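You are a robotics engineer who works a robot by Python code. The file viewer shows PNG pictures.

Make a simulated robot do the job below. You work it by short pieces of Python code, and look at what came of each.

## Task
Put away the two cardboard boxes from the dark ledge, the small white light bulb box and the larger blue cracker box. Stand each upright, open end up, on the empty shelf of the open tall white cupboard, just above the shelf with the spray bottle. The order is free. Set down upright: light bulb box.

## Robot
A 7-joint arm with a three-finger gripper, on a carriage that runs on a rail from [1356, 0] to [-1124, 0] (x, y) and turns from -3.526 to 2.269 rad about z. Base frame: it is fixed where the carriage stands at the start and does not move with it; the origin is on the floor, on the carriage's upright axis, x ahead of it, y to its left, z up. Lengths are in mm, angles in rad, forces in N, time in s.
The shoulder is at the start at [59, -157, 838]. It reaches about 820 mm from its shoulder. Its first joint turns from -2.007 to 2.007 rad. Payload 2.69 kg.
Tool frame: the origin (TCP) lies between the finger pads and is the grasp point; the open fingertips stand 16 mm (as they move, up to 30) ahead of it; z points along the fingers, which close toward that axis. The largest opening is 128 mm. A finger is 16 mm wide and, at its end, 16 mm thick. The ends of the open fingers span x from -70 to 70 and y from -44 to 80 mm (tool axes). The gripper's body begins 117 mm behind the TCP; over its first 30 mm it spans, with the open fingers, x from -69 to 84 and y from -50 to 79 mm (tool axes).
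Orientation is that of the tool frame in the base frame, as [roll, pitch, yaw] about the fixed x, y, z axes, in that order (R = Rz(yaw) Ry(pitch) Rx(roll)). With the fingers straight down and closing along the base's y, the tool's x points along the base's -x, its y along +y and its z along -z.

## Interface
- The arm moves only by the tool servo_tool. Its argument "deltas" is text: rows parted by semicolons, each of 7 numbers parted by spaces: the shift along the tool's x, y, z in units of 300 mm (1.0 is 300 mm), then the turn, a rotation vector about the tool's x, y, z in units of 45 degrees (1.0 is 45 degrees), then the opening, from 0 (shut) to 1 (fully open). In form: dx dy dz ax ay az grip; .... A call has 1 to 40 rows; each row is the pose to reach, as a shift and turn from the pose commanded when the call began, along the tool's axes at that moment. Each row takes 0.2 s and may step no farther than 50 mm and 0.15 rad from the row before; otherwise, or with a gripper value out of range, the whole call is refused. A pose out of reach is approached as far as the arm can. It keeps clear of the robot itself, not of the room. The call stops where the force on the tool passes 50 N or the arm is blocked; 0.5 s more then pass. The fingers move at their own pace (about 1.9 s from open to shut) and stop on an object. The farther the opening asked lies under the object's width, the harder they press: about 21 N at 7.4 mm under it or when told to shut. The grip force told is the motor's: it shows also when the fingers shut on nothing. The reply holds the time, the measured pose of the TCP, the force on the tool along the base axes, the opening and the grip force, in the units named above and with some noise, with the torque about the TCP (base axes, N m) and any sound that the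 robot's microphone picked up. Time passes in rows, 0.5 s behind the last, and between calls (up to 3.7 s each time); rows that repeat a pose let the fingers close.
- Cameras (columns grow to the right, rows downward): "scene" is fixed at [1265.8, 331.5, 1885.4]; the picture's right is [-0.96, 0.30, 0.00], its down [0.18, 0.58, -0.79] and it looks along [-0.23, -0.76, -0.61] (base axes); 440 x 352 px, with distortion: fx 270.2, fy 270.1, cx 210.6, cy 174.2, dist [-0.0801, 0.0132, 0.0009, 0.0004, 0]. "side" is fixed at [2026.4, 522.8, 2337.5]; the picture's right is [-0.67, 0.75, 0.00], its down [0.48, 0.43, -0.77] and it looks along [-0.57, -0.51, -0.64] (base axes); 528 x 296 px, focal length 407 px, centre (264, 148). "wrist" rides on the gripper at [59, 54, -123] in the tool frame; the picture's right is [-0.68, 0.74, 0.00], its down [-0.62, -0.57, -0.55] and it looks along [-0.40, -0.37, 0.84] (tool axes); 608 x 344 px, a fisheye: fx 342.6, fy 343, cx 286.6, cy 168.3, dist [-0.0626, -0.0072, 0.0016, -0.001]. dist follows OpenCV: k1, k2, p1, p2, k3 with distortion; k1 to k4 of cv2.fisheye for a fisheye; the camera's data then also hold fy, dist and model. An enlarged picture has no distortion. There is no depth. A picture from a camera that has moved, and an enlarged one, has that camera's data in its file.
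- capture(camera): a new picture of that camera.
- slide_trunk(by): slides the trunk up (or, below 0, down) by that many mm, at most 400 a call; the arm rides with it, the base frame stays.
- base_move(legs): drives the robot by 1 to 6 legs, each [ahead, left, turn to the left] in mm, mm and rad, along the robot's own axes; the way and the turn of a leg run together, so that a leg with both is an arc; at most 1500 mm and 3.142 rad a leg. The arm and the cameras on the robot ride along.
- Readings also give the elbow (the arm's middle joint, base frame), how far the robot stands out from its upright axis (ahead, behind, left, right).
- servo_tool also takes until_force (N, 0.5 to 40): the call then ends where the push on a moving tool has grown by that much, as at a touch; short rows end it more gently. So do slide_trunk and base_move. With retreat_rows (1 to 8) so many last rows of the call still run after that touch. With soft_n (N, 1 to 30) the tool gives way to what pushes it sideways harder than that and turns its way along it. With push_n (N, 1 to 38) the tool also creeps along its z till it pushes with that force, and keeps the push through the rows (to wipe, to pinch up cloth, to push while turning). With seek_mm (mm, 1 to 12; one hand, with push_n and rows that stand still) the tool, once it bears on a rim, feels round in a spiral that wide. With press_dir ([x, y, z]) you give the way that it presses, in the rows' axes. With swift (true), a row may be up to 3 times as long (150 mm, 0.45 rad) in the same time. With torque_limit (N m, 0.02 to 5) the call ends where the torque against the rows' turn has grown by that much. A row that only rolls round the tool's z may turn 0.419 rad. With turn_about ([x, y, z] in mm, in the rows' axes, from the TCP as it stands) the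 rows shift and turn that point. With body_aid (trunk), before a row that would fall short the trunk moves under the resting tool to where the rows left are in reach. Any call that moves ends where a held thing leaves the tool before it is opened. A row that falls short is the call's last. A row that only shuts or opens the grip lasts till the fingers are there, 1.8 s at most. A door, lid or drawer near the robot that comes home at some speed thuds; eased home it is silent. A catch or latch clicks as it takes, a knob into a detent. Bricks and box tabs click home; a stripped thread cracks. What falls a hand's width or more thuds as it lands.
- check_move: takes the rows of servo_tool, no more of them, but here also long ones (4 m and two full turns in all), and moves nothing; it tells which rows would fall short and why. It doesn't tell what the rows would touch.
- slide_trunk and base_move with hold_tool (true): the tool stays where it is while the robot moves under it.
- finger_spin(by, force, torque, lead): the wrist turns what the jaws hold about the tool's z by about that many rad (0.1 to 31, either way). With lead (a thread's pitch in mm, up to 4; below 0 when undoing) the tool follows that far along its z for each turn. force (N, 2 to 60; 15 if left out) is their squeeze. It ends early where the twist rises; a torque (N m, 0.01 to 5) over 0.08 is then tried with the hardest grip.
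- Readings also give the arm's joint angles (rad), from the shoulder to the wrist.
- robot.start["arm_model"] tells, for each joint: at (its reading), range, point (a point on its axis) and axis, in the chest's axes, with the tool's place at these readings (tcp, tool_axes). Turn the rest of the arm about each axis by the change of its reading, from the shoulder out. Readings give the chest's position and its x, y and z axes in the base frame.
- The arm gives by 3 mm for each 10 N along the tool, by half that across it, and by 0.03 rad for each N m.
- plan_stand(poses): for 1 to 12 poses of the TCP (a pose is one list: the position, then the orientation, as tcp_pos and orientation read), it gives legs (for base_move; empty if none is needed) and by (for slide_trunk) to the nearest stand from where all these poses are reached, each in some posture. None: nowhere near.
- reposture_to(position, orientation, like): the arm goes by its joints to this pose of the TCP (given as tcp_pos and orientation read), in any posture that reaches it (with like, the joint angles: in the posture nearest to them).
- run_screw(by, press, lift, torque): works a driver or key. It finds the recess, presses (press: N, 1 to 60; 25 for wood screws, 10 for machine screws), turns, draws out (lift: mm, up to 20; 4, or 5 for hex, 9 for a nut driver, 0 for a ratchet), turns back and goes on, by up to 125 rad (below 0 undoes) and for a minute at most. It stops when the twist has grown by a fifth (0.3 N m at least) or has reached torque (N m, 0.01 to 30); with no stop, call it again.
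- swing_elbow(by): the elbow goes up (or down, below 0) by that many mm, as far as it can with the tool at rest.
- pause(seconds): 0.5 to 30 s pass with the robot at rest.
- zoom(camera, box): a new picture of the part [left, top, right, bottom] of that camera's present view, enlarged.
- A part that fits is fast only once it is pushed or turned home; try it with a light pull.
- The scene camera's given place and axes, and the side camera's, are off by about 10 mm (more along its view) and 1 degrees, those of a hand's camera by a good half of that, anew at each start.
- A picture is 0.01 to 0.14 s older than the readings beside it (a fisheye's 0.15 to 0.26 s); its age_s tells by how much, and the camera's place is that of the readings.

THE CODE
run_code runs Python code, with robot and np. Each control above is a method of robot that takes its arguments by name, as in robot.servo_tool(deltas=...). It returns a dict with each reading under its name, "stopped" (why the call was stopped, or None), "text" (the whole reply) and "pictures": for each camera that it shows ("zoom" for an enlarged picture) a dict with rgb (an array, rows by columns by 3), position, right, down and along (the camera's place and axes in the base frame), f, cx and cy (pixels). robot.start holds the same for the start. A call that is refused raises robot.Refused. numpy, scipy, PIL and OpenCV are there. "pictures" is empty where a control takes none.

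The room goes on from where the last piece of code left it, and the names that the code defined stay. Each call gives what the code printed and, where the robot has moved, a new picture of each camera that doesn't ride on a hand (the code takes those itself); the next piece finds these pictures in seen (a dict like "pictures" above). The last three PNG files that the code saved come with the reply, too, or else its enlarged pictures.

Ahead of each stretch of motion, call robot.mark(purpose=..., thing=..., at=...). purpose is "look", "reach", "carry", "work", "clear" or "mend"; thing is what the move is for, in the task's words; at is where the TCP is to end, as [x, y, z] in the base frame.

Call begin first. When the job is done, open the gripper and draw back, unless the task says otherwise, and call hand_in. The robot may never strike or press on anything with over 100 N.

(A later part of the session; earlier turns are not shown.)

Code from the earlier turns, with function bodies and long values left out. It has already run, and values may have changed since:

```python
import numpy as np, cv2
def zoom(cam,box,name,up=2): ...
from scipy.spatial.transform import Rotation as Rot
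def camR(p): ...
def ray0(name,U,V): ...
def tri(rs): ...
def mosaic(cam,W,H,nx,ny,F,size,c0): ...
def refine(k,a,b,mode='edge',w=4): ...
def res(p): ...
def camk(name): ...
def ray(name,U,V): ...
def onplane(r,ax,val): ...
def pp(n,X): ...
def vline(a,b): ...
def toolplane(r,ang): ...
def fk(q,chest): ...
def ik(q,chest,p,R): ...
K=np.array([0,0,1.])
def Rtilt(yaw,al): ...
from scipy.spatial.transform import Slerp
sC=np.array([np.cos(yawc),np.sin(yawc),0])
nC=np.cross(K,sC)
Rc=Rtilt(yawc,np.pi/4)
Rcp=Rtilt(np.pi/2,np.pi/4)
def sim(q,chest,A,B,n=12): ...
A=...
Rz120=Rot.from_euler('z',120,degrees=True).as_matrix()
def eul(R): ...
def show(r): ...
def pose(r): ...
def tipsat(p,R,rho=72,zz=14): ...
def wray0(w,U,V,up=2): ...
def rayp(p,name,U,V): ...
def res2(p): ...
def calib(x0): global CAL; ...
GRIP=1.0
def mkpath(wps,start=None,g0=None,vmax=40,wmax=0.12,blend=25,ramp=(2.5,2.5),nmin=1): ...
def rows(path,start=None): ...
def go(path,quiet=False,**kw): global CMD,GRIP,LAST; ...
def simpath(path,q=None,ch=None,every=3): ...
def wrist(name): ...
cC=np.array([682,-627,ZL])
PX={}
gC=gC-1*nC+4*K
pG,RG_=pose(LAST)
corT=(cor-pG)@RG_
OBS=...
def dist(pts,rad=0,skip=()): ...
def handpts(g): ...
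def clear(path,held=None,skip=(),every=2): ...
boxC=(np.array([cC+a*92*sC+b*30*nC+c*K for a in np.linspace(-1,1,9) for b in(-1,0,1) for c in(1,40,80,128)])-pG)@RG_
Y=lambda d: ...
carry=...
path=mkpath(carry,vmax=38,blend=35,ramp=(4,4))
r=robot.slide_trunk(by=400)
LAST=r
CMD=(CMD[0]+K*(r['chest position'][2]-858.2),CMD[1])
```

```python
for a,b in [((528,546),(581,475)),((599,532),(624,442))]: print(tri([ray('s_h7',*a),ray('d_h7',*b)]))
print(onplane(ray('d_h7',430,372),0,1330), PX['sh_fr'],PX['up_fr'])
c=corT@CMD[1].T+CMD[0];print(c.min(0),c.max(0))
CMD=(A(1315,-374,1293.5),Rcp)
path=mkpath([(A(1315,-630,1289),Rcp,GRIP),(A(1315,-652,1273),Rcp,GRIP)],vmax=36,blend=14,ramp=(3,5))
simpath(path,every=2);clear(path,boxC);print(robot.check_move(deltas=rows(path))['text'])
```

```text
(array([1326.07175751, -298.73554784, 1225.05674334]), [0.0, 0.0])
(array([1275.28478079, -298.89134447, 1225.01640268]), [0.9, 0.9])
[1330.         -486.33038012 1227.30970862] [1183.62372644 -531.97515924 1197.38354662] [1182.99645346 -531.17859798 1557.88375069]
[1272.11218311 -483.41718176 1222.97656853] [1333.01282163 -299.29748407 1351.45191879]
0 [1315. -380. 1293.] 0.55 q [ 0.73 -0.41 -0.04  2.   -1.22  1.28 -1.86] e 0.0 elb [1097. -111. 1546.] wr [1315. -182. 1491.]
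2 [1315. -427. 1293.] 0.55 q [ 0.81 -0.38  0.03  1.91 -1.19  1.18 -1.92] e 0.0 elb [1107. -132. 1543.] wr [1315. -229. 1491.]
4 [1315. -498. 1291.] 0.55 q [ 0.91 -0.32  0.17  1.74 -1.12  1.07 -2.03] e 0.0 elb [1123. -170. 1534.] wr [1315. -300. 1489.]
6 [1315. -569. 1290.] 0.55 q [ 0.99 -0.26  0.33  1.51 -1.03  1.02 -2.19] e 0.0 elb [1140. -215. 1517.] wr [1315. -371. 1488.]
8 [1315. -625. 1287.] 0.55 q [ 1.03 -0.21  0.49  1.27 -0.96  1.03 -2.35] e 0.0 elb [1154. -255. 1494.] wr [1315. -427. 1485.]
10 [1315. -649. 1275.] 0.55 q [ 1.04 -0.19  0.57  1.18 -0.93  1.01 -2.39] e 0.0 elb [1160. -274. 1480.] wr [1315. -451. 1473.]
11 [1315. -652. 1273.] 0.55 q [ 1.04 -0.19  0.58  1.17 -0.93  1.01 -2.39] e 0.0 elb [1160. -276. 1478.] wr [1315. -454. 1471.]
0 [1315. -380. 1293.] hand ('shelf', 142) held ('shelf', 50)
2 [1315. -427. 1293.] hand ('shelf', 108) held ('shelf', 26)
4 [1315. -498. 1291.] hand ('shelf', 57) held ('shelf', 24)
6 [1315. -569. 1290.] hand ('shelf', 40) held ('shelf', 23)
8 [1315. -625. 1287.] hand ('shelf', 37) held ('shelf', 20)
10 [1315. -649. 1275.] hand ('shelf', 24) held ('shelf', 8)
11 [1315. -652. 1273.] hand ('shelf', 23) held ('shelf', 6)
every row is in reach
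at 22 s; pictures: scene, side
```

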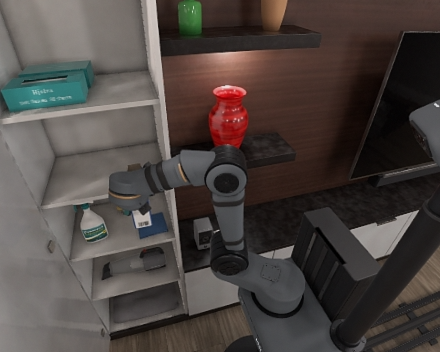

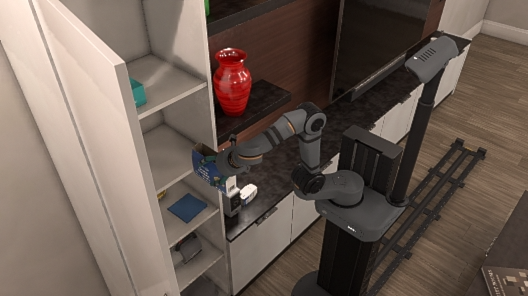

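```python
robot.mark(purpose='carry',thing='blue cracker box',at=[1315,-652,1266])
path=mkpath([(A(1315,-630,1289),Rcp,GRIP),(A(1315,-652,1274),Rcp,GRIP)],vmax=36,blend=14,ramp=(3,5))
r=go(path)
if not r['stopped']:
    path=[(A(1315,-652,z),Rcp,GRIP) for z in (1271,1268,1266,1264,1262,1260,1258)]
    r=go(path,until_force=3.5)
wrist('w6')
zoom('scene',[70,110,210,230],'s_h8');zoom('side',[130,90,260,190],'d_h8')
```

```text
time_s: 24.4
tcp_pos: [1315.5, -653.5, 1273.7]
orientation: [-3.139, -0.787, -1.575]
force: [-0.5, -0.1, -2.2]
wrist_torque: [0.01, -0.05, -0.02]
opening: 86.0
gripper_force: 21.2
joint angles: [1.023, -0.162, 0.585, 1.157, -0.92, 1.009, -2.405]
elbow: [1163.5, -271.8, 1477.5]
joints allow a turn about the tool's z of: [6.109, -0.524]
trunk travel left (down, up): [-875.0, 115.0]
robot x, y, heading: [897.4, -0.1, -0.0]
stands out: [667.0, 2233.0, 237.0, 711.0]
chest position: [898.3, 0.3, 1257.1]
chest axes: [[1.0, -0.0015, -0.0002], [0.0015, 1.0, 0.0002], [0.0002, -0.0002, 1.0]]
rows 12 err [ 0.5 -1.5 -0.3] [-0.09 -0.1  -0.14]
time_s: 25.7
tcp_pos: [1317.2, -653.3, 1271.2]
orientation: [-3.138, -0.786, -1.574]
force: [0.4, -0.5, -0.9]
wrist_torque: [-0.02, -0.03, 0.01]
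opening: 86.0
gripper_force: 21.0
joint angles: [1.023, -0.164, 0.581, 1.182, -0.929, 0.988, -2.379]
elbow: [1163.5, -271.8, 1477.5]
joints allow a turn about the tool's z of: [6.109, -0.524]
trunk travel left (down, up): [-875.0, 115.0]
robot x, y, heading: [897.4, 0.0, -0.0]
stands out: [667.0, 2233.0, 237.0, 710.0]
chest position: [898.2, 0.4, 1257.1]
chest axes: [[1.0, -0.0015, -0.0001], [0.0015, 1.0, 0.0001], [0.0001, -0.0001, 1.0]]
stopped in row 4: the force on the tool changed by as much as was asked; the commanded pose now lies on the row's line, as far along as the tool got
rows 7 err [ 2.2 -1.3 13.2] [-0.03 -0.15 -0.04]
s_h8 {'f': 768.8, 'cx': 426.5, 'cy': 187.9} (351, 440, 3)
d_h8 {'f': 1203.6, 'cx': 468.2, 'cy': 171.7} (296, 528, 3)
at 26 s; pictures: scene, side, w6.png, s_h8.png, d_h8.png
```

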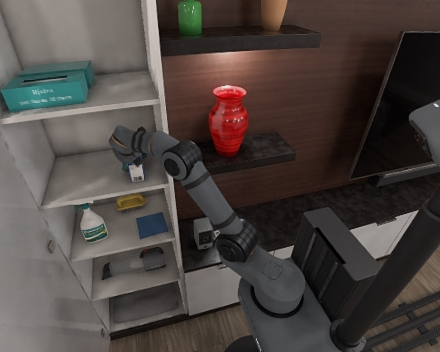

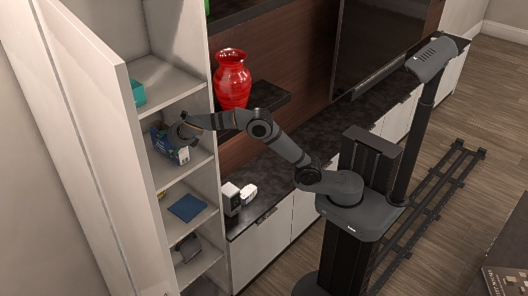

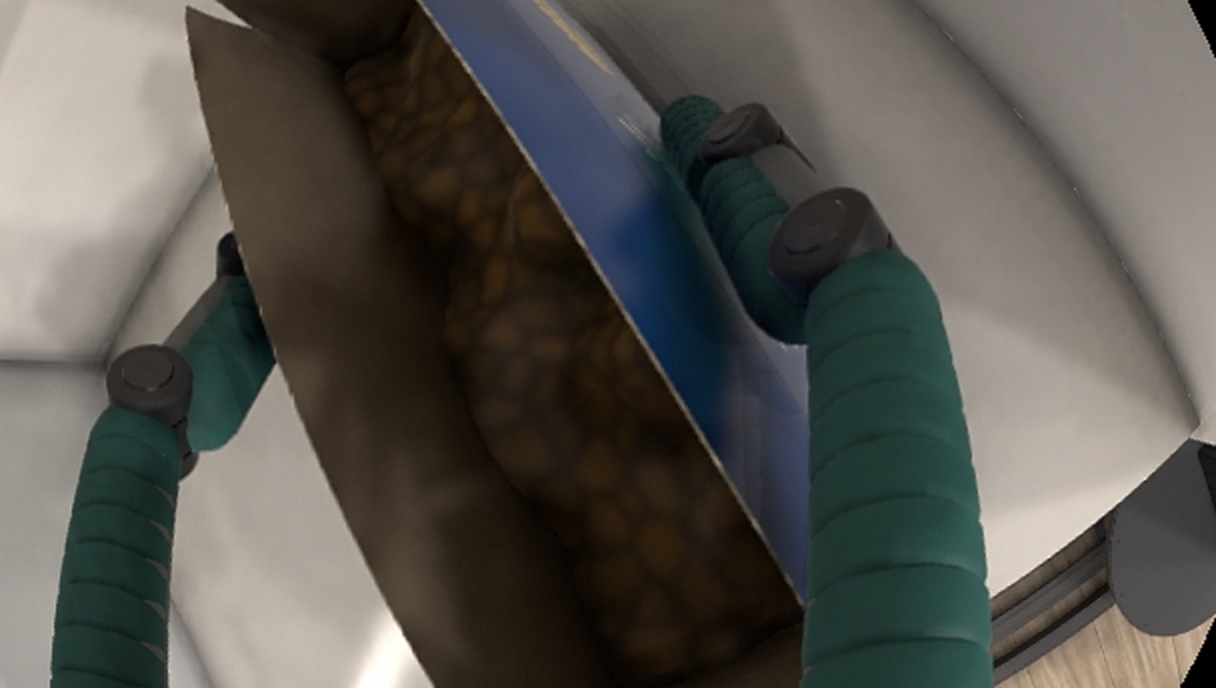

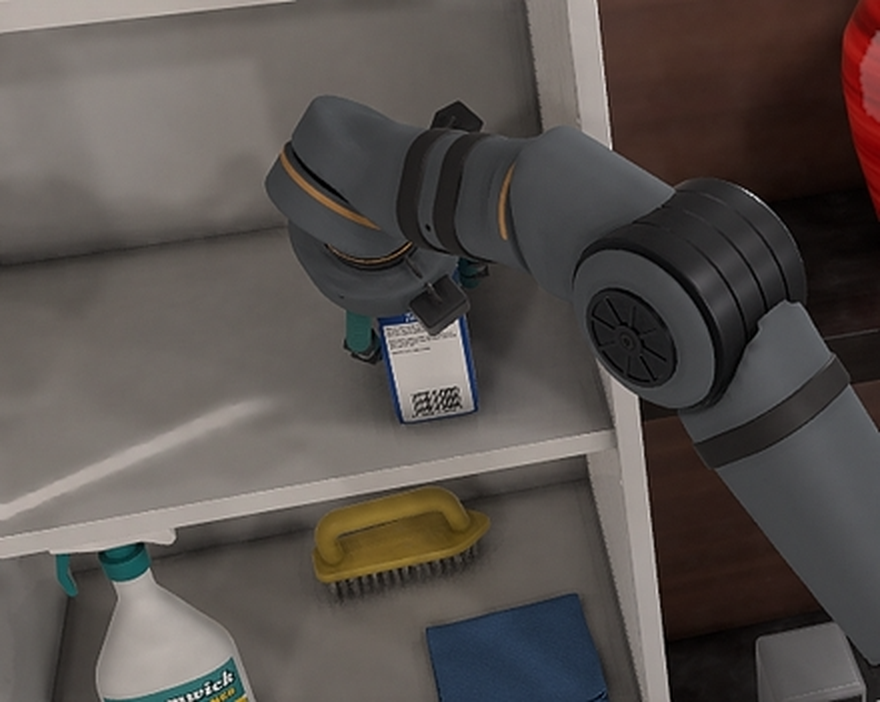

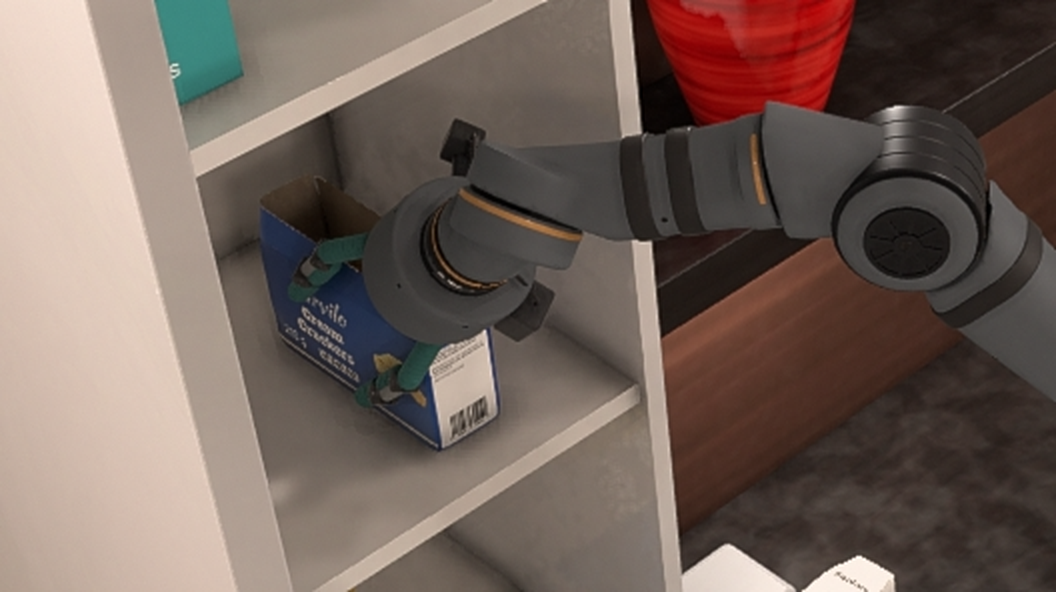

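```python
for a,b in [((402,423),(441,450)),((478,412),(499,413))]: print(tri([ray('s_h8',*a),ray('d_h8',*b)]))
print(onplane(ray('d_h8',279,336),0,1330))
print(tri([ray('s_h8',613,431),ray('d_h8',638,386)]))
zoom('scene',[118,160,158,192],'s_h9');zoom('side',[155,135,205,172],'d_h9')
```

```text
(array([1327.35220439, -578.26710015, 1200.61502084]), [0.1, 0.1])
(array([1273.79824501, -579.25869831, 1199.02554384]), [0.8, 0.8])
[1330.         -764.32970175 1203.53618582]
(array([1183.75772195, -531.22174077, 1196.90641647]), [0.4, 0.4])
s_h9 {'f': 2917.2, 'cx': 1009.7, 'cy': 156.0} (351, 440, 3)
d_h9 {'f': 3253.0, 'cx': 936.0, 'cy': 104.0} (296, 528, 3)
at 26 s; pictures: s_h9.png, d_h9.png
```

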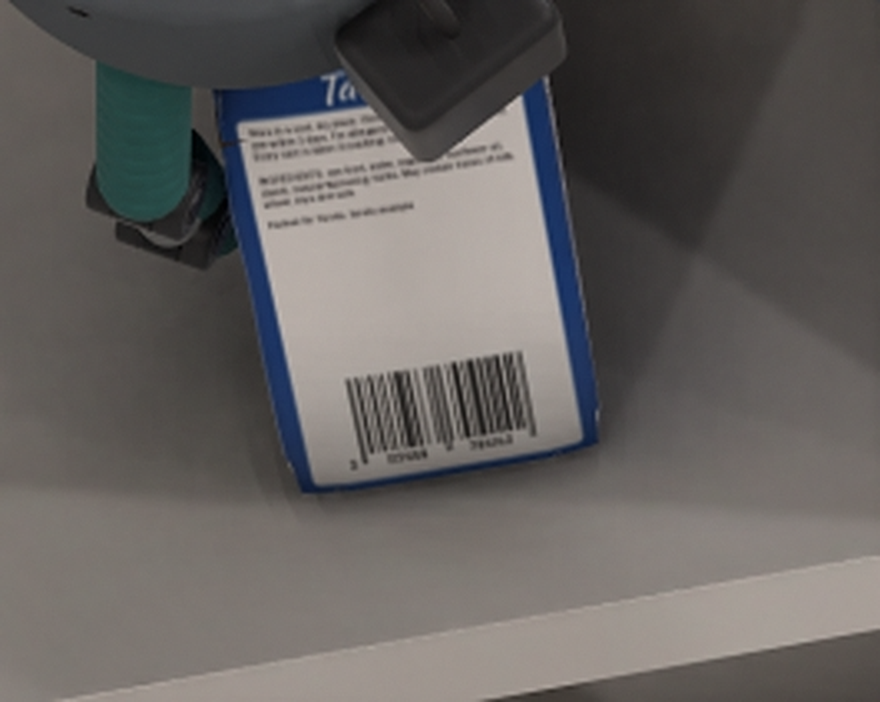

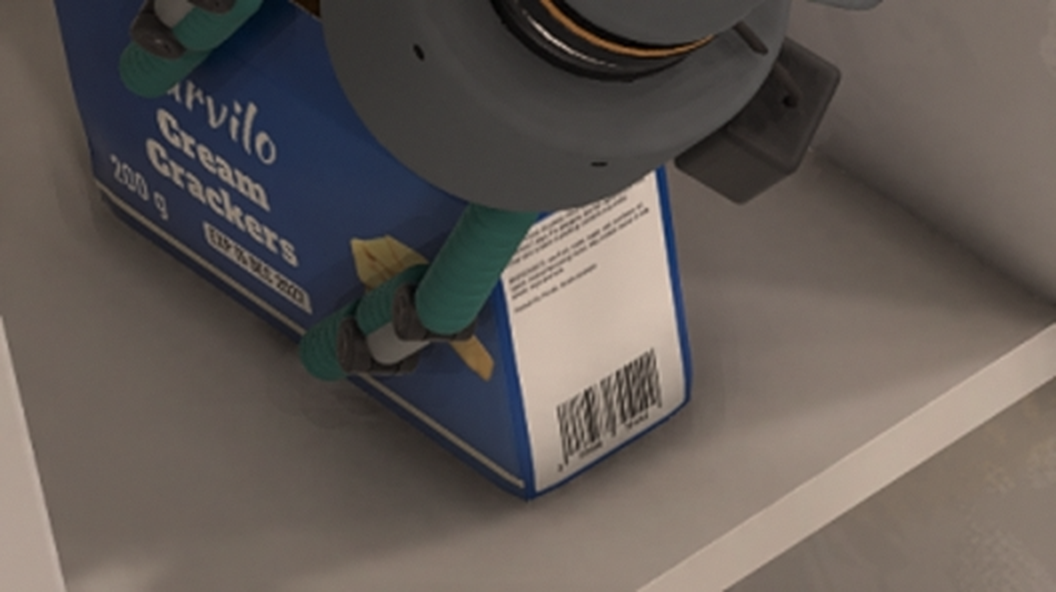

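```python
p0=CMD[0].copy();CMD=(p0,CMD[1])
robot.mark(purpose='clear',thing='blue cracker box',at=[1315,-430,1290])
R0=CMD[1]
path=[(p0,R0,0.90)]+mkpath([(p0+[1,110,10],Rcp,0.90),(A(1315,-430,1290),Rcp,0.90)],g0=0.90,vmax=38,ramp=(4,3))
clear(path,None,every=3)
r=go(path)
zoom('scene',[70,110,210,230],'s_h10');zoom('side',[130,90,260,190],'d_h10')
```

```text
0 [1317. -653. 1271.] hand ('shelf', 13) held None
3 [1318. -615. 1275.] hand ('shelf', 17) held None
6 [1317. -516. 1283.] hand ('shelf', 48) held None
9 [1315. -436. 1290.] hand ('cupside', 93) held None
10 [1315. -430. 1290.] hand ('cupside', 98) held None
time_s: 28.7
tcp_pos: [1310.1, -431.6, 1290.3]
orientation: [-3.138, -0.788, -1.573]
force: [0.1, 0.4, 1.0]
wrist_torque: [0.05, -0.06, 0.01]
opening: 114.9
gripper_force: 0.0
joint angles: [0.771, -0.3, 0.019, 1.944, -1.182, 1.131, -1.908]
elbow: [1106.6, -124.1, 1542.4]
joints allow a turn about the tool's z of: [5.061, -1.047]
trunk travel left (down, up): [-875.0, 115.0]
robot x, y, heading: [897.4, 0.0, -0.0]
stands out: [667.0, 2233.0, 237.0, 492.0]
chest position: [898.0, 0.5, 1257.1]
chest axes: [[1.0, -0.0016, 0.0001], [0.0016, 1.0, 0.0], [-0.0001, 0.0, 1.0]]
rows 11 err [-4.9 -1.6  0.3] [-0.15 -0.15  0.02]
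s_h10 {'f': 768.8, 'cx': 426.5, 'cy': 187.9} (351, 440, 3)
d_h10 {'f': 1203.6, 'cx': 468.2, 'cy': 171.7} (296, 528, 3)
at 29 s; pictures: scene, side, s_h10.png, d_h10.png
```

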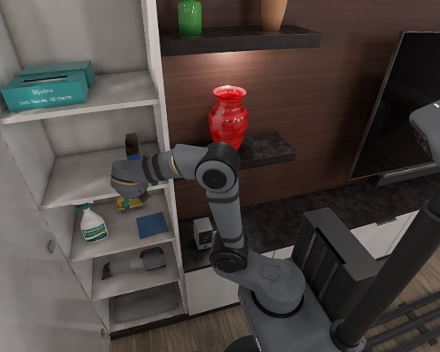

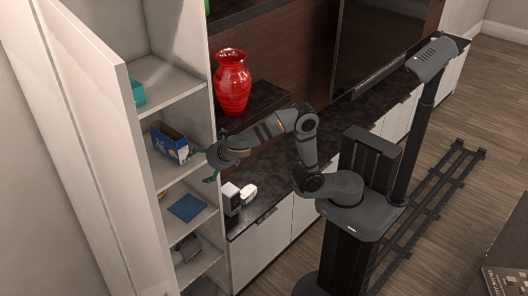

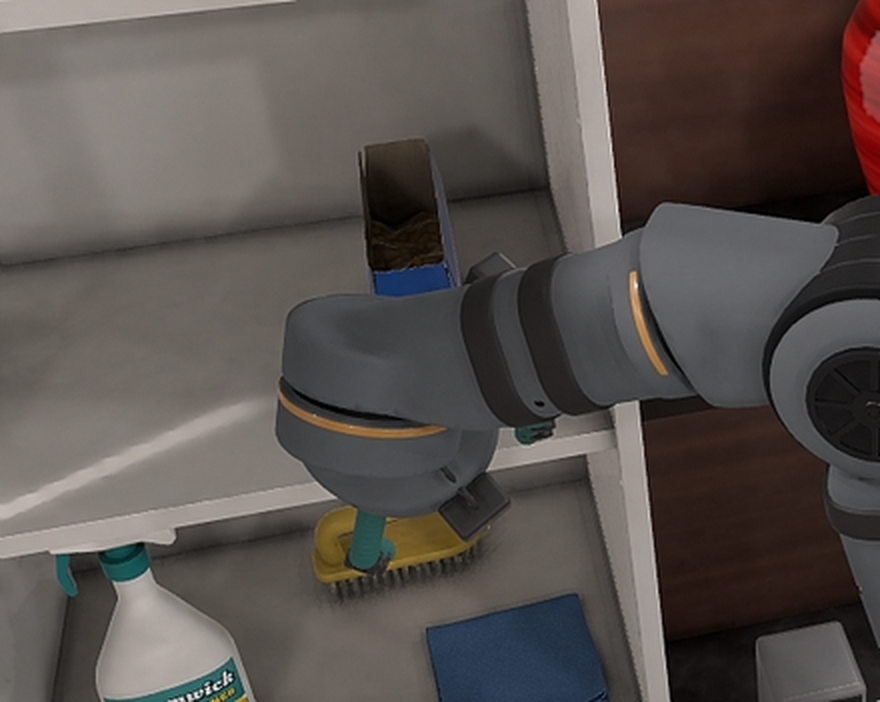

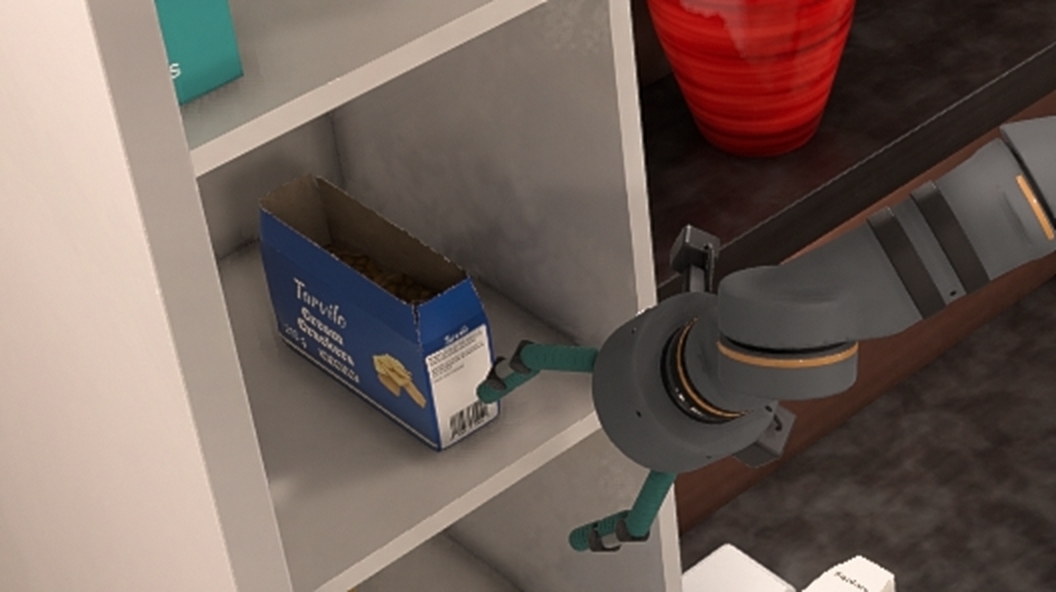

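```python
for k in('b_bot_tf','b_bot_bf','b_fl_tf','b_fl_tb','b_sun'): print(k,PX[k].round(1))
pts={'bot_tf':[('s_b2',245,452),('d_b2',401,394)],'bot_bf':[('s_b2',245,591),('d_b2',406,519)],'fl_tf':[('s_b2',654,322),('d_b2',636,171)],'fl_tb':[('s_b2',584,202),('d_b2',523,110)],
'fl_bf':[('s_b2',642,439),('d_b2',638,278)],'fold_bf':[('s_b2',540,499),('d_b2',562,381)],'fold_tb':[('s_b2',478,207),('d_b2',446,146)],'blue_t':[('s_b2',387,413),('d_b2',486,321)],'blue_b':[('s_b2',381,554),('d_b2',493,448)]}
for k,v in pts.items(): X,e=tri([ray(*o) for o in v]);print(k,X.round(1),e)
print('bot_tb',onplane(ray('s_b2',166,300),2,686).round(1),onplane(ray('w1',250,407),2,686).round(1))
for q in [(250,260),(330,232),(420,214)]: print('back sil',onplane(ray('s_b2',*q),2,687).round(1))
for q in [(553,500),(556,560)]: print('back sil w',onplane(ray('w2',*q),2,686).round(1))
```

```text
b_bot_tf [ 945.7 -601.1  686.4]
b_bot_bf [ 946.  -600.1  633.2]
b_fl_tf [ 827.2 -614.1  684.2]
b_fl_tb [ 829.7 -659.9  682.2]
b_sun [ 919.8 -600.1  653.3]
bot_tf [ 945.7 -600.2  687.5] [0.5, 0.5]
bot_bf [ 944.4 -601.2  630. ] [0.2, 0.2]
fl_tf [ 826.8 -614.6  683.6] [0.0, 0.0]
fl_tb [ 829.8 -660.2  682.1] [0.2, 0.2]
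fl_bf [ 828.  -613.   638.1] [0.2, 0.2]
fold_bf [ 850.6 -626.3  602.1] [1.6, 1.6]
fold_tb [ 858.5 -665.8  683.4] [0.0, 0.0]
blue_t [ 905.7 -603.4  685.8] [0.4, 0.4]
blue_b [ 906.4 -601.1  631.6] [0.0, 0.0]
bot_tb [ 950.1 -656.4  686. ] [ 950.2 -658.1  686. ]
back sil [ 924.7 -662.5  687. ]
back sil [ 901.  -665.8  687. ]
back sil [ 875.6 -664.9  687. ]
back sil w [ 849.3 -661.5  686. ]
back sil w [ 874.5 -665.1  686. ]
at 29 s; pictures: none, as the robot has not moved
```

```python
yb=np.radians(184.0);aB=np.array([np.cos(yb),np.sin(yb),0]);wB=np.cross(K,aB)
bB=np.array([947.5,-629.3,659.])
Rb=Rtilt(np.radians(94.0),0)@Rz120
gB=bB+83.5*aB;gB[2]=667
print(gB,Rb@np.array([np.cos(np.radians(330)),np.sin(np.radians(330)),0]))
OBS['cracker']=([1268,-766,1199],[1334,-576,1330])
dz=-330
st=(A(1312.8,-429.5,1290+dz),Rcp)
def Ri(Ra,Rb_,t): return Slerp([0,1],Rot.from_matrix([Ra,Rb_]))(t).as_matrix()
way=[(A(1120,-420,880),Ri(Rcp,Rb,.4),.9),(A(900,-530,775),Ri(Rcp,Rb,.9),.9),(gB+[0,0,70],Rb,.9)]
path=mkpath(way,start=st,vmax=40,blend=40,ramp=(3,4))
simpath(path,ch=np.array(LAST['chest position'])+K*dz,every=2);clear(path)
```

```text
[ 864.2034018  -635.12466556  667.        ] [-0.99756405 -0.06975647  0.        ]
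0 [1308. -429.  958.] 0.9 q [ 0.77 -0.3   0.02  1.94 -1.18  1.14 -1.9 ] e 0.0 elb [1107. -128. 1214.] wr [1310. -232. 1157.]
2 [1273. -428.  944.] 0.9 q [ 0.8  -0.28 -0.02  2.02 -1.15  1.14 -1.79] e 0.0 elb [1094. -127. 1215.] wr [1290. -239. 1150.]
4 [1221. -425.  922.] 0.9 q [ 0.85 -0.24 -0.07  2.12 -1.09  1.12 -1.64] e 0.0 elb [1074. -126. 1216.] wr [1257. -254. 1140.]
6 [1168. -423.  900.] 0.9 q [ 0.93 -0.2  -0.11  2.21 -1.    1.08 -1.53] e 0.0 elb [1054. -127. 1216.] wr [1218. -272. 1131.]
8 [1116. -427.  878.] 0.9 q [ 1.04 -0.16 -0.12  2.26 -0.9   1.01 -1.47] e 0.0 elb [1038. -135. 1216.] wr [1175. -301. 1121.]
10 [1067. -446.  855.] 0.9 q [ 1.17 -0.1  -0.05  2.24 -0.77  0.93 -1.45] e 0.0 elb [1028. -162. 1216.] wr [1128. -346. 1109.]
12 [1019. -470.  832.] 0.9 q [ 1.31 -0.05  0.06  2.17 -0.64  0.88 -1.48] e 0.0 elb [1014. -201. 1212.] wr [1076. -397. 1096.]
14 [ 971. -494.  809.] 0.9 q [ 1.44  0.    0.2   2.06 -0.51  0.87 -1.53] e 0.0 elb [ 991. -245. 1202.] wr [1017. -446. 1081.]
16 [ 924. -521.  786.] 0.9 q [ 1.54  0.05  0.37  1.89 -0.4   0.93 -1.58] e 0.0 elb [ 959. -292. 1183.] wr [ 955. -495. 1063.]
18 [ 889. -568.  762.] 0.9 q [ 1.62  0.07  0.6   1.57 -0.35  1.09 -1.62] e 0.0 elb [ 928. -347. 1144.] wr [ 903. -558. 1041.]
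20 [ 870. -618.  743.] 0.9 q [ 1.66  0.06  0.85  1.16 -0.38  1.32 -1.67] e 0.0 elb [ 908. -392. 1090.] wr [ 874. -616. 1023.]
22 [ 864. -635.  737.] 0.9 q [ 1.68  0.05  0.95  0.97 -0.42  1.44 -1.69] e 0.0 elb [ 901. -407. 1064.] wr [ 864. -635. 1017.]
0 [1308. -429.  958.] hand ('cupside', 95) held None
2 [1273. -428.  944.] hand ('cupside', 91) held None
4 [1221. -425.  922.] hand ('cupside', 50) held None
6 [1168. -423.  900.] hand ('cupside', 30) held None
8 [1116. -427.  878.] hand ('cupside', 63) held None
10 [1067. -446.  855.] hand ('cupside', 65) held None
12 [1019. -470.  832.] hand ('cupside', 64) held None
14 [ 971. -494.  809.] hand ('spk', 56) held None
16 [ 924. -521.  786.] hand ('spk', 16) held None
18 [ 889. -568.  762.] hand ('spk', 17) held None
20 [ 870. -618.  743.] hand ('bulb', 31) held None
22 [ 864. -635.  737.] hand ('bulb', 30) held None
at 29 s; pictures: none, as the robot has not moved
```

```python
way=[(A(1130,-402,890),Ri(Rcp,Rb,.4),.9),(A(872,-505,790),Ri(Rcp,Rb,.92),.9),(gB+[0,0,62],Rb,.9)]
path=mkpath(way,start=st,vmax=42,blend=40,ramp=(3,4))
simpath(path,ch=np.array(LAST['chest position'])+K*dz,every=4);clear(path)
robot.mark(purpose='reach',thing='white light bulb box',at=[float(v) for v in gB.round()])
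z0=LAST['chest position'][2]
r=robot.slide_trunk(by=dz);LAST=r;print(r['tcp_pos'],r['chest position'],r['stopped'])
CMD=(A(1312.0,-430,r['tcp_pos'][2]),Rcp)
path=mkpath(way,vmax=42,blend=40,ramp=(3,4))
cm=robot.check_move(deltas=rows(path))['text'];print(cm)
if 'every row is in reach' in cm:
    go(path);wrist('w7')
    zoom('scene',[180,195,270,267],'s_h11');zoom('side',[205,150,300,220],'d_h11')
```

```text
0 [1309. -429.  958.] 0.9 q [ 0.77 -0.3   0.02  1.94 -1.18  1.14 -1.9 ] e 0.0 elb [1107. -127. 1214.] wr [1311. -232. 1157.]
4 [1226. -416.  927.] 0.9 q [ 0.83 -0.25 -0.08  2.11 -1.09  1.16 -1.65] e 0.0 elb [1074. -122. 1216.] wr [1262. -245. 1145.]
8 [1126. -408.  888.] 0.9 q [ 0.99 -0.17 -0.17  2.26 -0.91  1.09 -1.48] e 0.0 elb [1035. -121. 1216.] wr [1184. -282. 1131.]
12 [1018. -447.  847.] 0.9 q [ 1.3  -0.06 -0.04  2.23 -0.64  0.94 -1.5 ] e 0.0 elb [1007. -172. 1216.] wr [1075. -372. 1111.]
16 [ 911. -490.  805.] 0.9 q [ 1.57  0.05  0.24  1.99 -0.4   0.95 -1.62] e 0.0 elb [ 953. -259. 1198.] wr [ 942. -464. 1082.]
20 [ 867. -594.  748.] 0.9 q [ 1.67  0.06  0.75  1.35 -0.35  1.21 -1.65] e 0.0 elb [ 907. -374. 1114.] wr [ 872. -591. 1028.]
23 [ 864. -635.  729.] 0.9 q [ 1.69  0.04  0.96  0.98 -0.4   1.41 -1.68] e 0.0 elb [ 900. -408. 1062.] wr [ 864. -635. 1009.]
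0 [1309. -429.  958.] hand ('cupside', 96) held None
2 [1276. -424.  946.] hand ('cupside', 95) held None
4 [1226. -416.  927.] hand ('cupside', 60) held None
6 [1176. -409.  908.] hand ('cupside', 44) held None
8 [1126. -408.  888.] hand ('cupside', 69) held None
10 [1072. -425.  868.] hand ('cupside', 84) held None
12 [1018. -447.  847.] hand ('cupside', 80) held None
14 [ 964. -468.  826.] hand ('spk', 84) held None
16 [ 911. -490.  805.] hand ('spk', 51) held None
18 [ 875. -530.  779.] hand ('spk', 32) held None
20 [ 867. -594.  748.] hand ('bulb', 35) held None
22 [ 864. -631.  731.] hand ('bulb', 25) held None
23 [ 864. -635.  729.] hand ('bulb', 24) held None
[1312.3, -429.1, 961.8] [898.4, 0.2, 929.7] None
every row is in reach
time_s: 38.5
tcp_pos: [863.4, -635.1, 728.0]
orientation: [3.139, -0.001, 2.687]
force: [-0.1, -0.5, -0.6]
wrist_torque: [0.03, -0.05, -0.03]
opening: 114.9
gripper_force: 0.1
joint angles: [1.681, 0.047, 0.972, 0.983, -0.401, 1.407, -1.677]
elbow: [900.2, -408.4, 1064.2]
joints allow a turn about the tool's z of: [5.061, -1.222]
trunk travel left (down, up): [-545.0, 445.0]
robot x, y, heading: [897.4, -0.1, -0.0]
stands out: [667.0, 2233.0, 237.0, 709.0]
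chest position: [898.5, 0.2, 929.7]
chest axes: [[1.0, -0.0015, -0.0001], [0.0015, 1.0, 0.0001], [0.0001, -0.0001, 1.0]]
rows 24 err [-0.8  0.  -1. ] [ 0.16 -0.01 -0.05]
s_h11 {'f': 1295.4, 'cx': 149.9, 'cy': -100.0} (351, 440, 3)
d_h11 {'f': 1719.4, 'cx': 312.6, 'cy': -8.5} (296, 528, 3)
at 38 s; pictures: scene, side, w7.png, s_h11.png, d_h11.png
```

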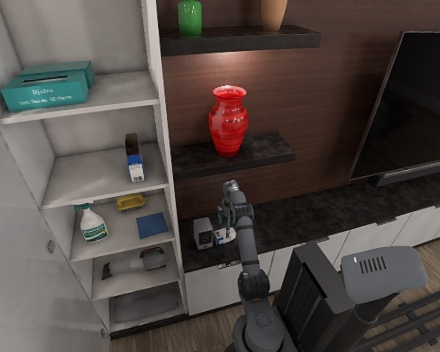

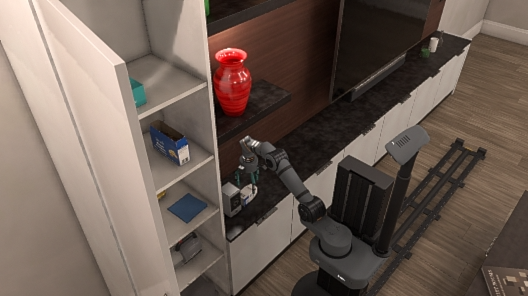

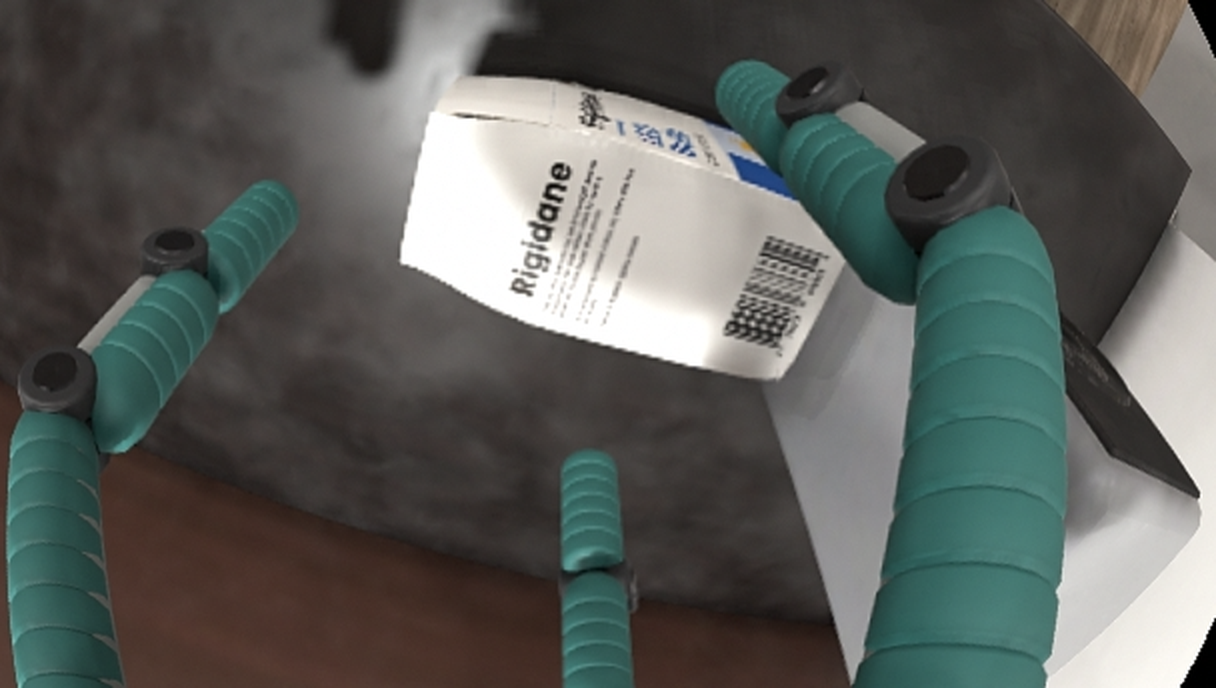

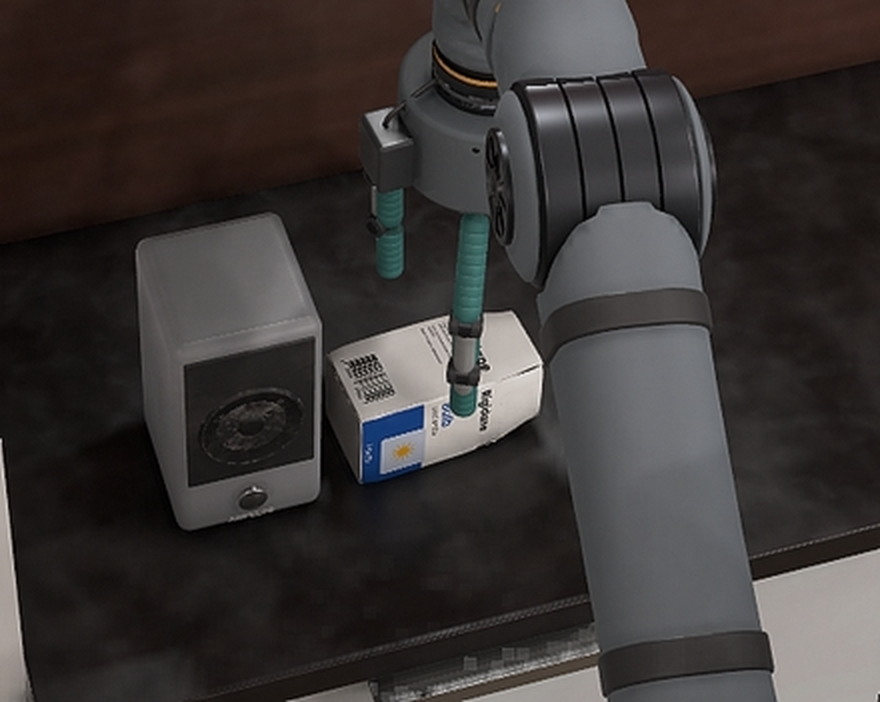

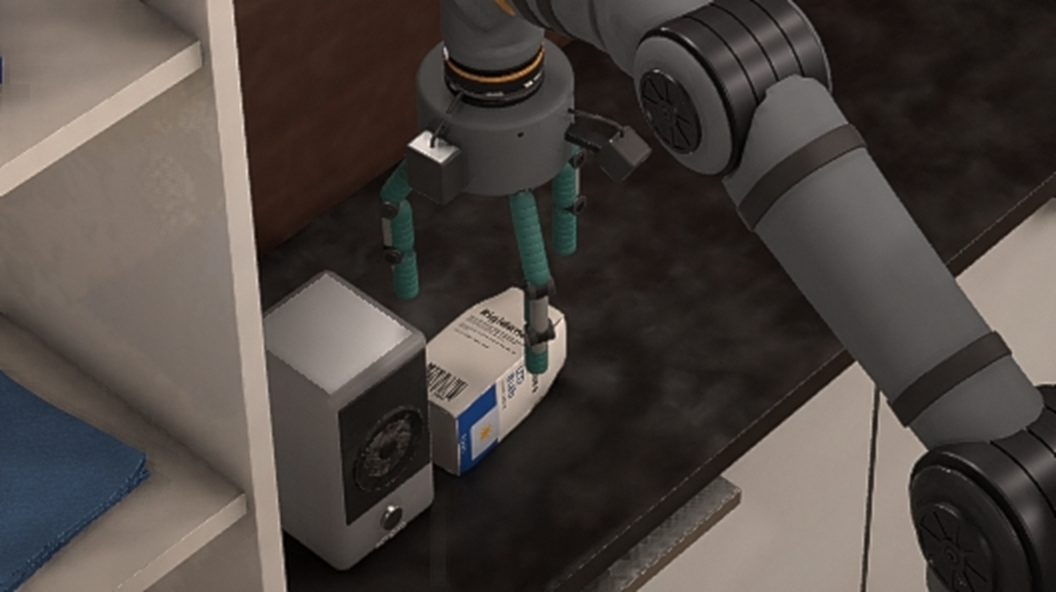

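```python
def bf(X): d=X-gB;return np.array([d@aB,d@wB,X[2]]).round(1)
for n,q,zz in [('fl_tf',(429,114),683),('fl_tb',(401,262),683),('bot_tb',(779,381),687),('fold_tb',(505,316),686),('back',(640,352),687),('fold_tf',(550,122),686),('blue_t',(740,180),686),('fl_bf',(456,76),638)]:
    print(n,bf(onplane(ray('w7',*q),2,zz)))
p,R=pose(LAST);T=tipsat(p,R,rho=65.5,zz=18)
for n,a,b in [('1',(391,271),(406,291)),('3',(464,408),(537,366))]:
    X,e=tri([ray('s_h11',*a),ray('d_h11',*b)]);print(n,X.round(1),T[n].round(1),e)
print(tri([ray('s_h11',380,120),ray('d_h11',433,147)]))
```

```text
fl_tf [ 37.2 -20.9 683. ]
fl_tb [ 36.   23.6 683. ]
bot_tb [-84.5  28.8 687. ]
fold_tb [  3.3  30.8 686. ]
back [-37.8  30.9 687. ]
fold_tf [  6.8 -27.7 686. ]
blue_t [-45.1 -27.9 686. ]
fl_bf [ 37.1 -21.6 638. ]
1 [ 897.3 -694.5  703.5] [ 900.  -689.4  709.9] [0.7, 0.7]
3 [ 890.3 -579.8  705.9] [ 892.2 -576.2  710.2] [0.3, 0.3]
(array([ 930.00891213, -628.73473414,  899.31446107]), [1.9, 1.9])
at 38 s; pictures: none, as the robot has not moved
```

```python
gB=gB+1.5*aB+1*wB;gB[2]=669
robot.mark(purpose='reach',thing='white light bulb box',at=[float(v) for v in gB.round()])
path=mkpath([(gB,Rb,0.80)],vmax=22,ramp=(2,3))
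path+=[(gB,Rb,70/128)]
go(path);wrist('w8')
zoom('scene',[195,205,255,253],'s_h12');zoom('side',[215,165,285,215],'d_h12')
```

```text
time_s: 40.6
tcp_pos: [862.5, -637.6, 668.3]
orientation: [-3.14, 0.001, 2.687]
force: [-0.6, 0.5, 0.3]
wrist_torque: [-0.01, -0.01, -0.04]
opening: 73.0
gripper_force: 5.3
joint angles: [1.663, 0.073, 1.073, 1.03, -0.335, 1.218, -1.62]
elbow: [899.4, -422.6, 1036.8]
joints allow a turn about the tool's z of: [4.887, -1.396]
trunk travel left (down, up): [-545.0, 445.0]
robot x, y, heading: [897.4, 0.0, -0.0]
stands out: [667.0, 2233.0, 237.0, 705.0]
chest position: [898.5, 0.3, 929.7]
chest axes: [[1.0, -0.0015, 0.0], [0.0015, 1.0, -0.0001], [0.0, 0.0001, 1.0]]
rows 7 err [-0.3 -1.4 -0.7] [-0.11 -0.01 -0.05]
s_h12 {'f': 1948.0, 'cx': 115.0, 'cy': -222.4} (351, 440, 3)
d_h12 {'f': 2407.2, 'cx': 346.9, 'cy': -100.6} (296, 528, 3)
at 41 s; pictures: scene, side, w8.png, s_h12.png, d_h12.png
```

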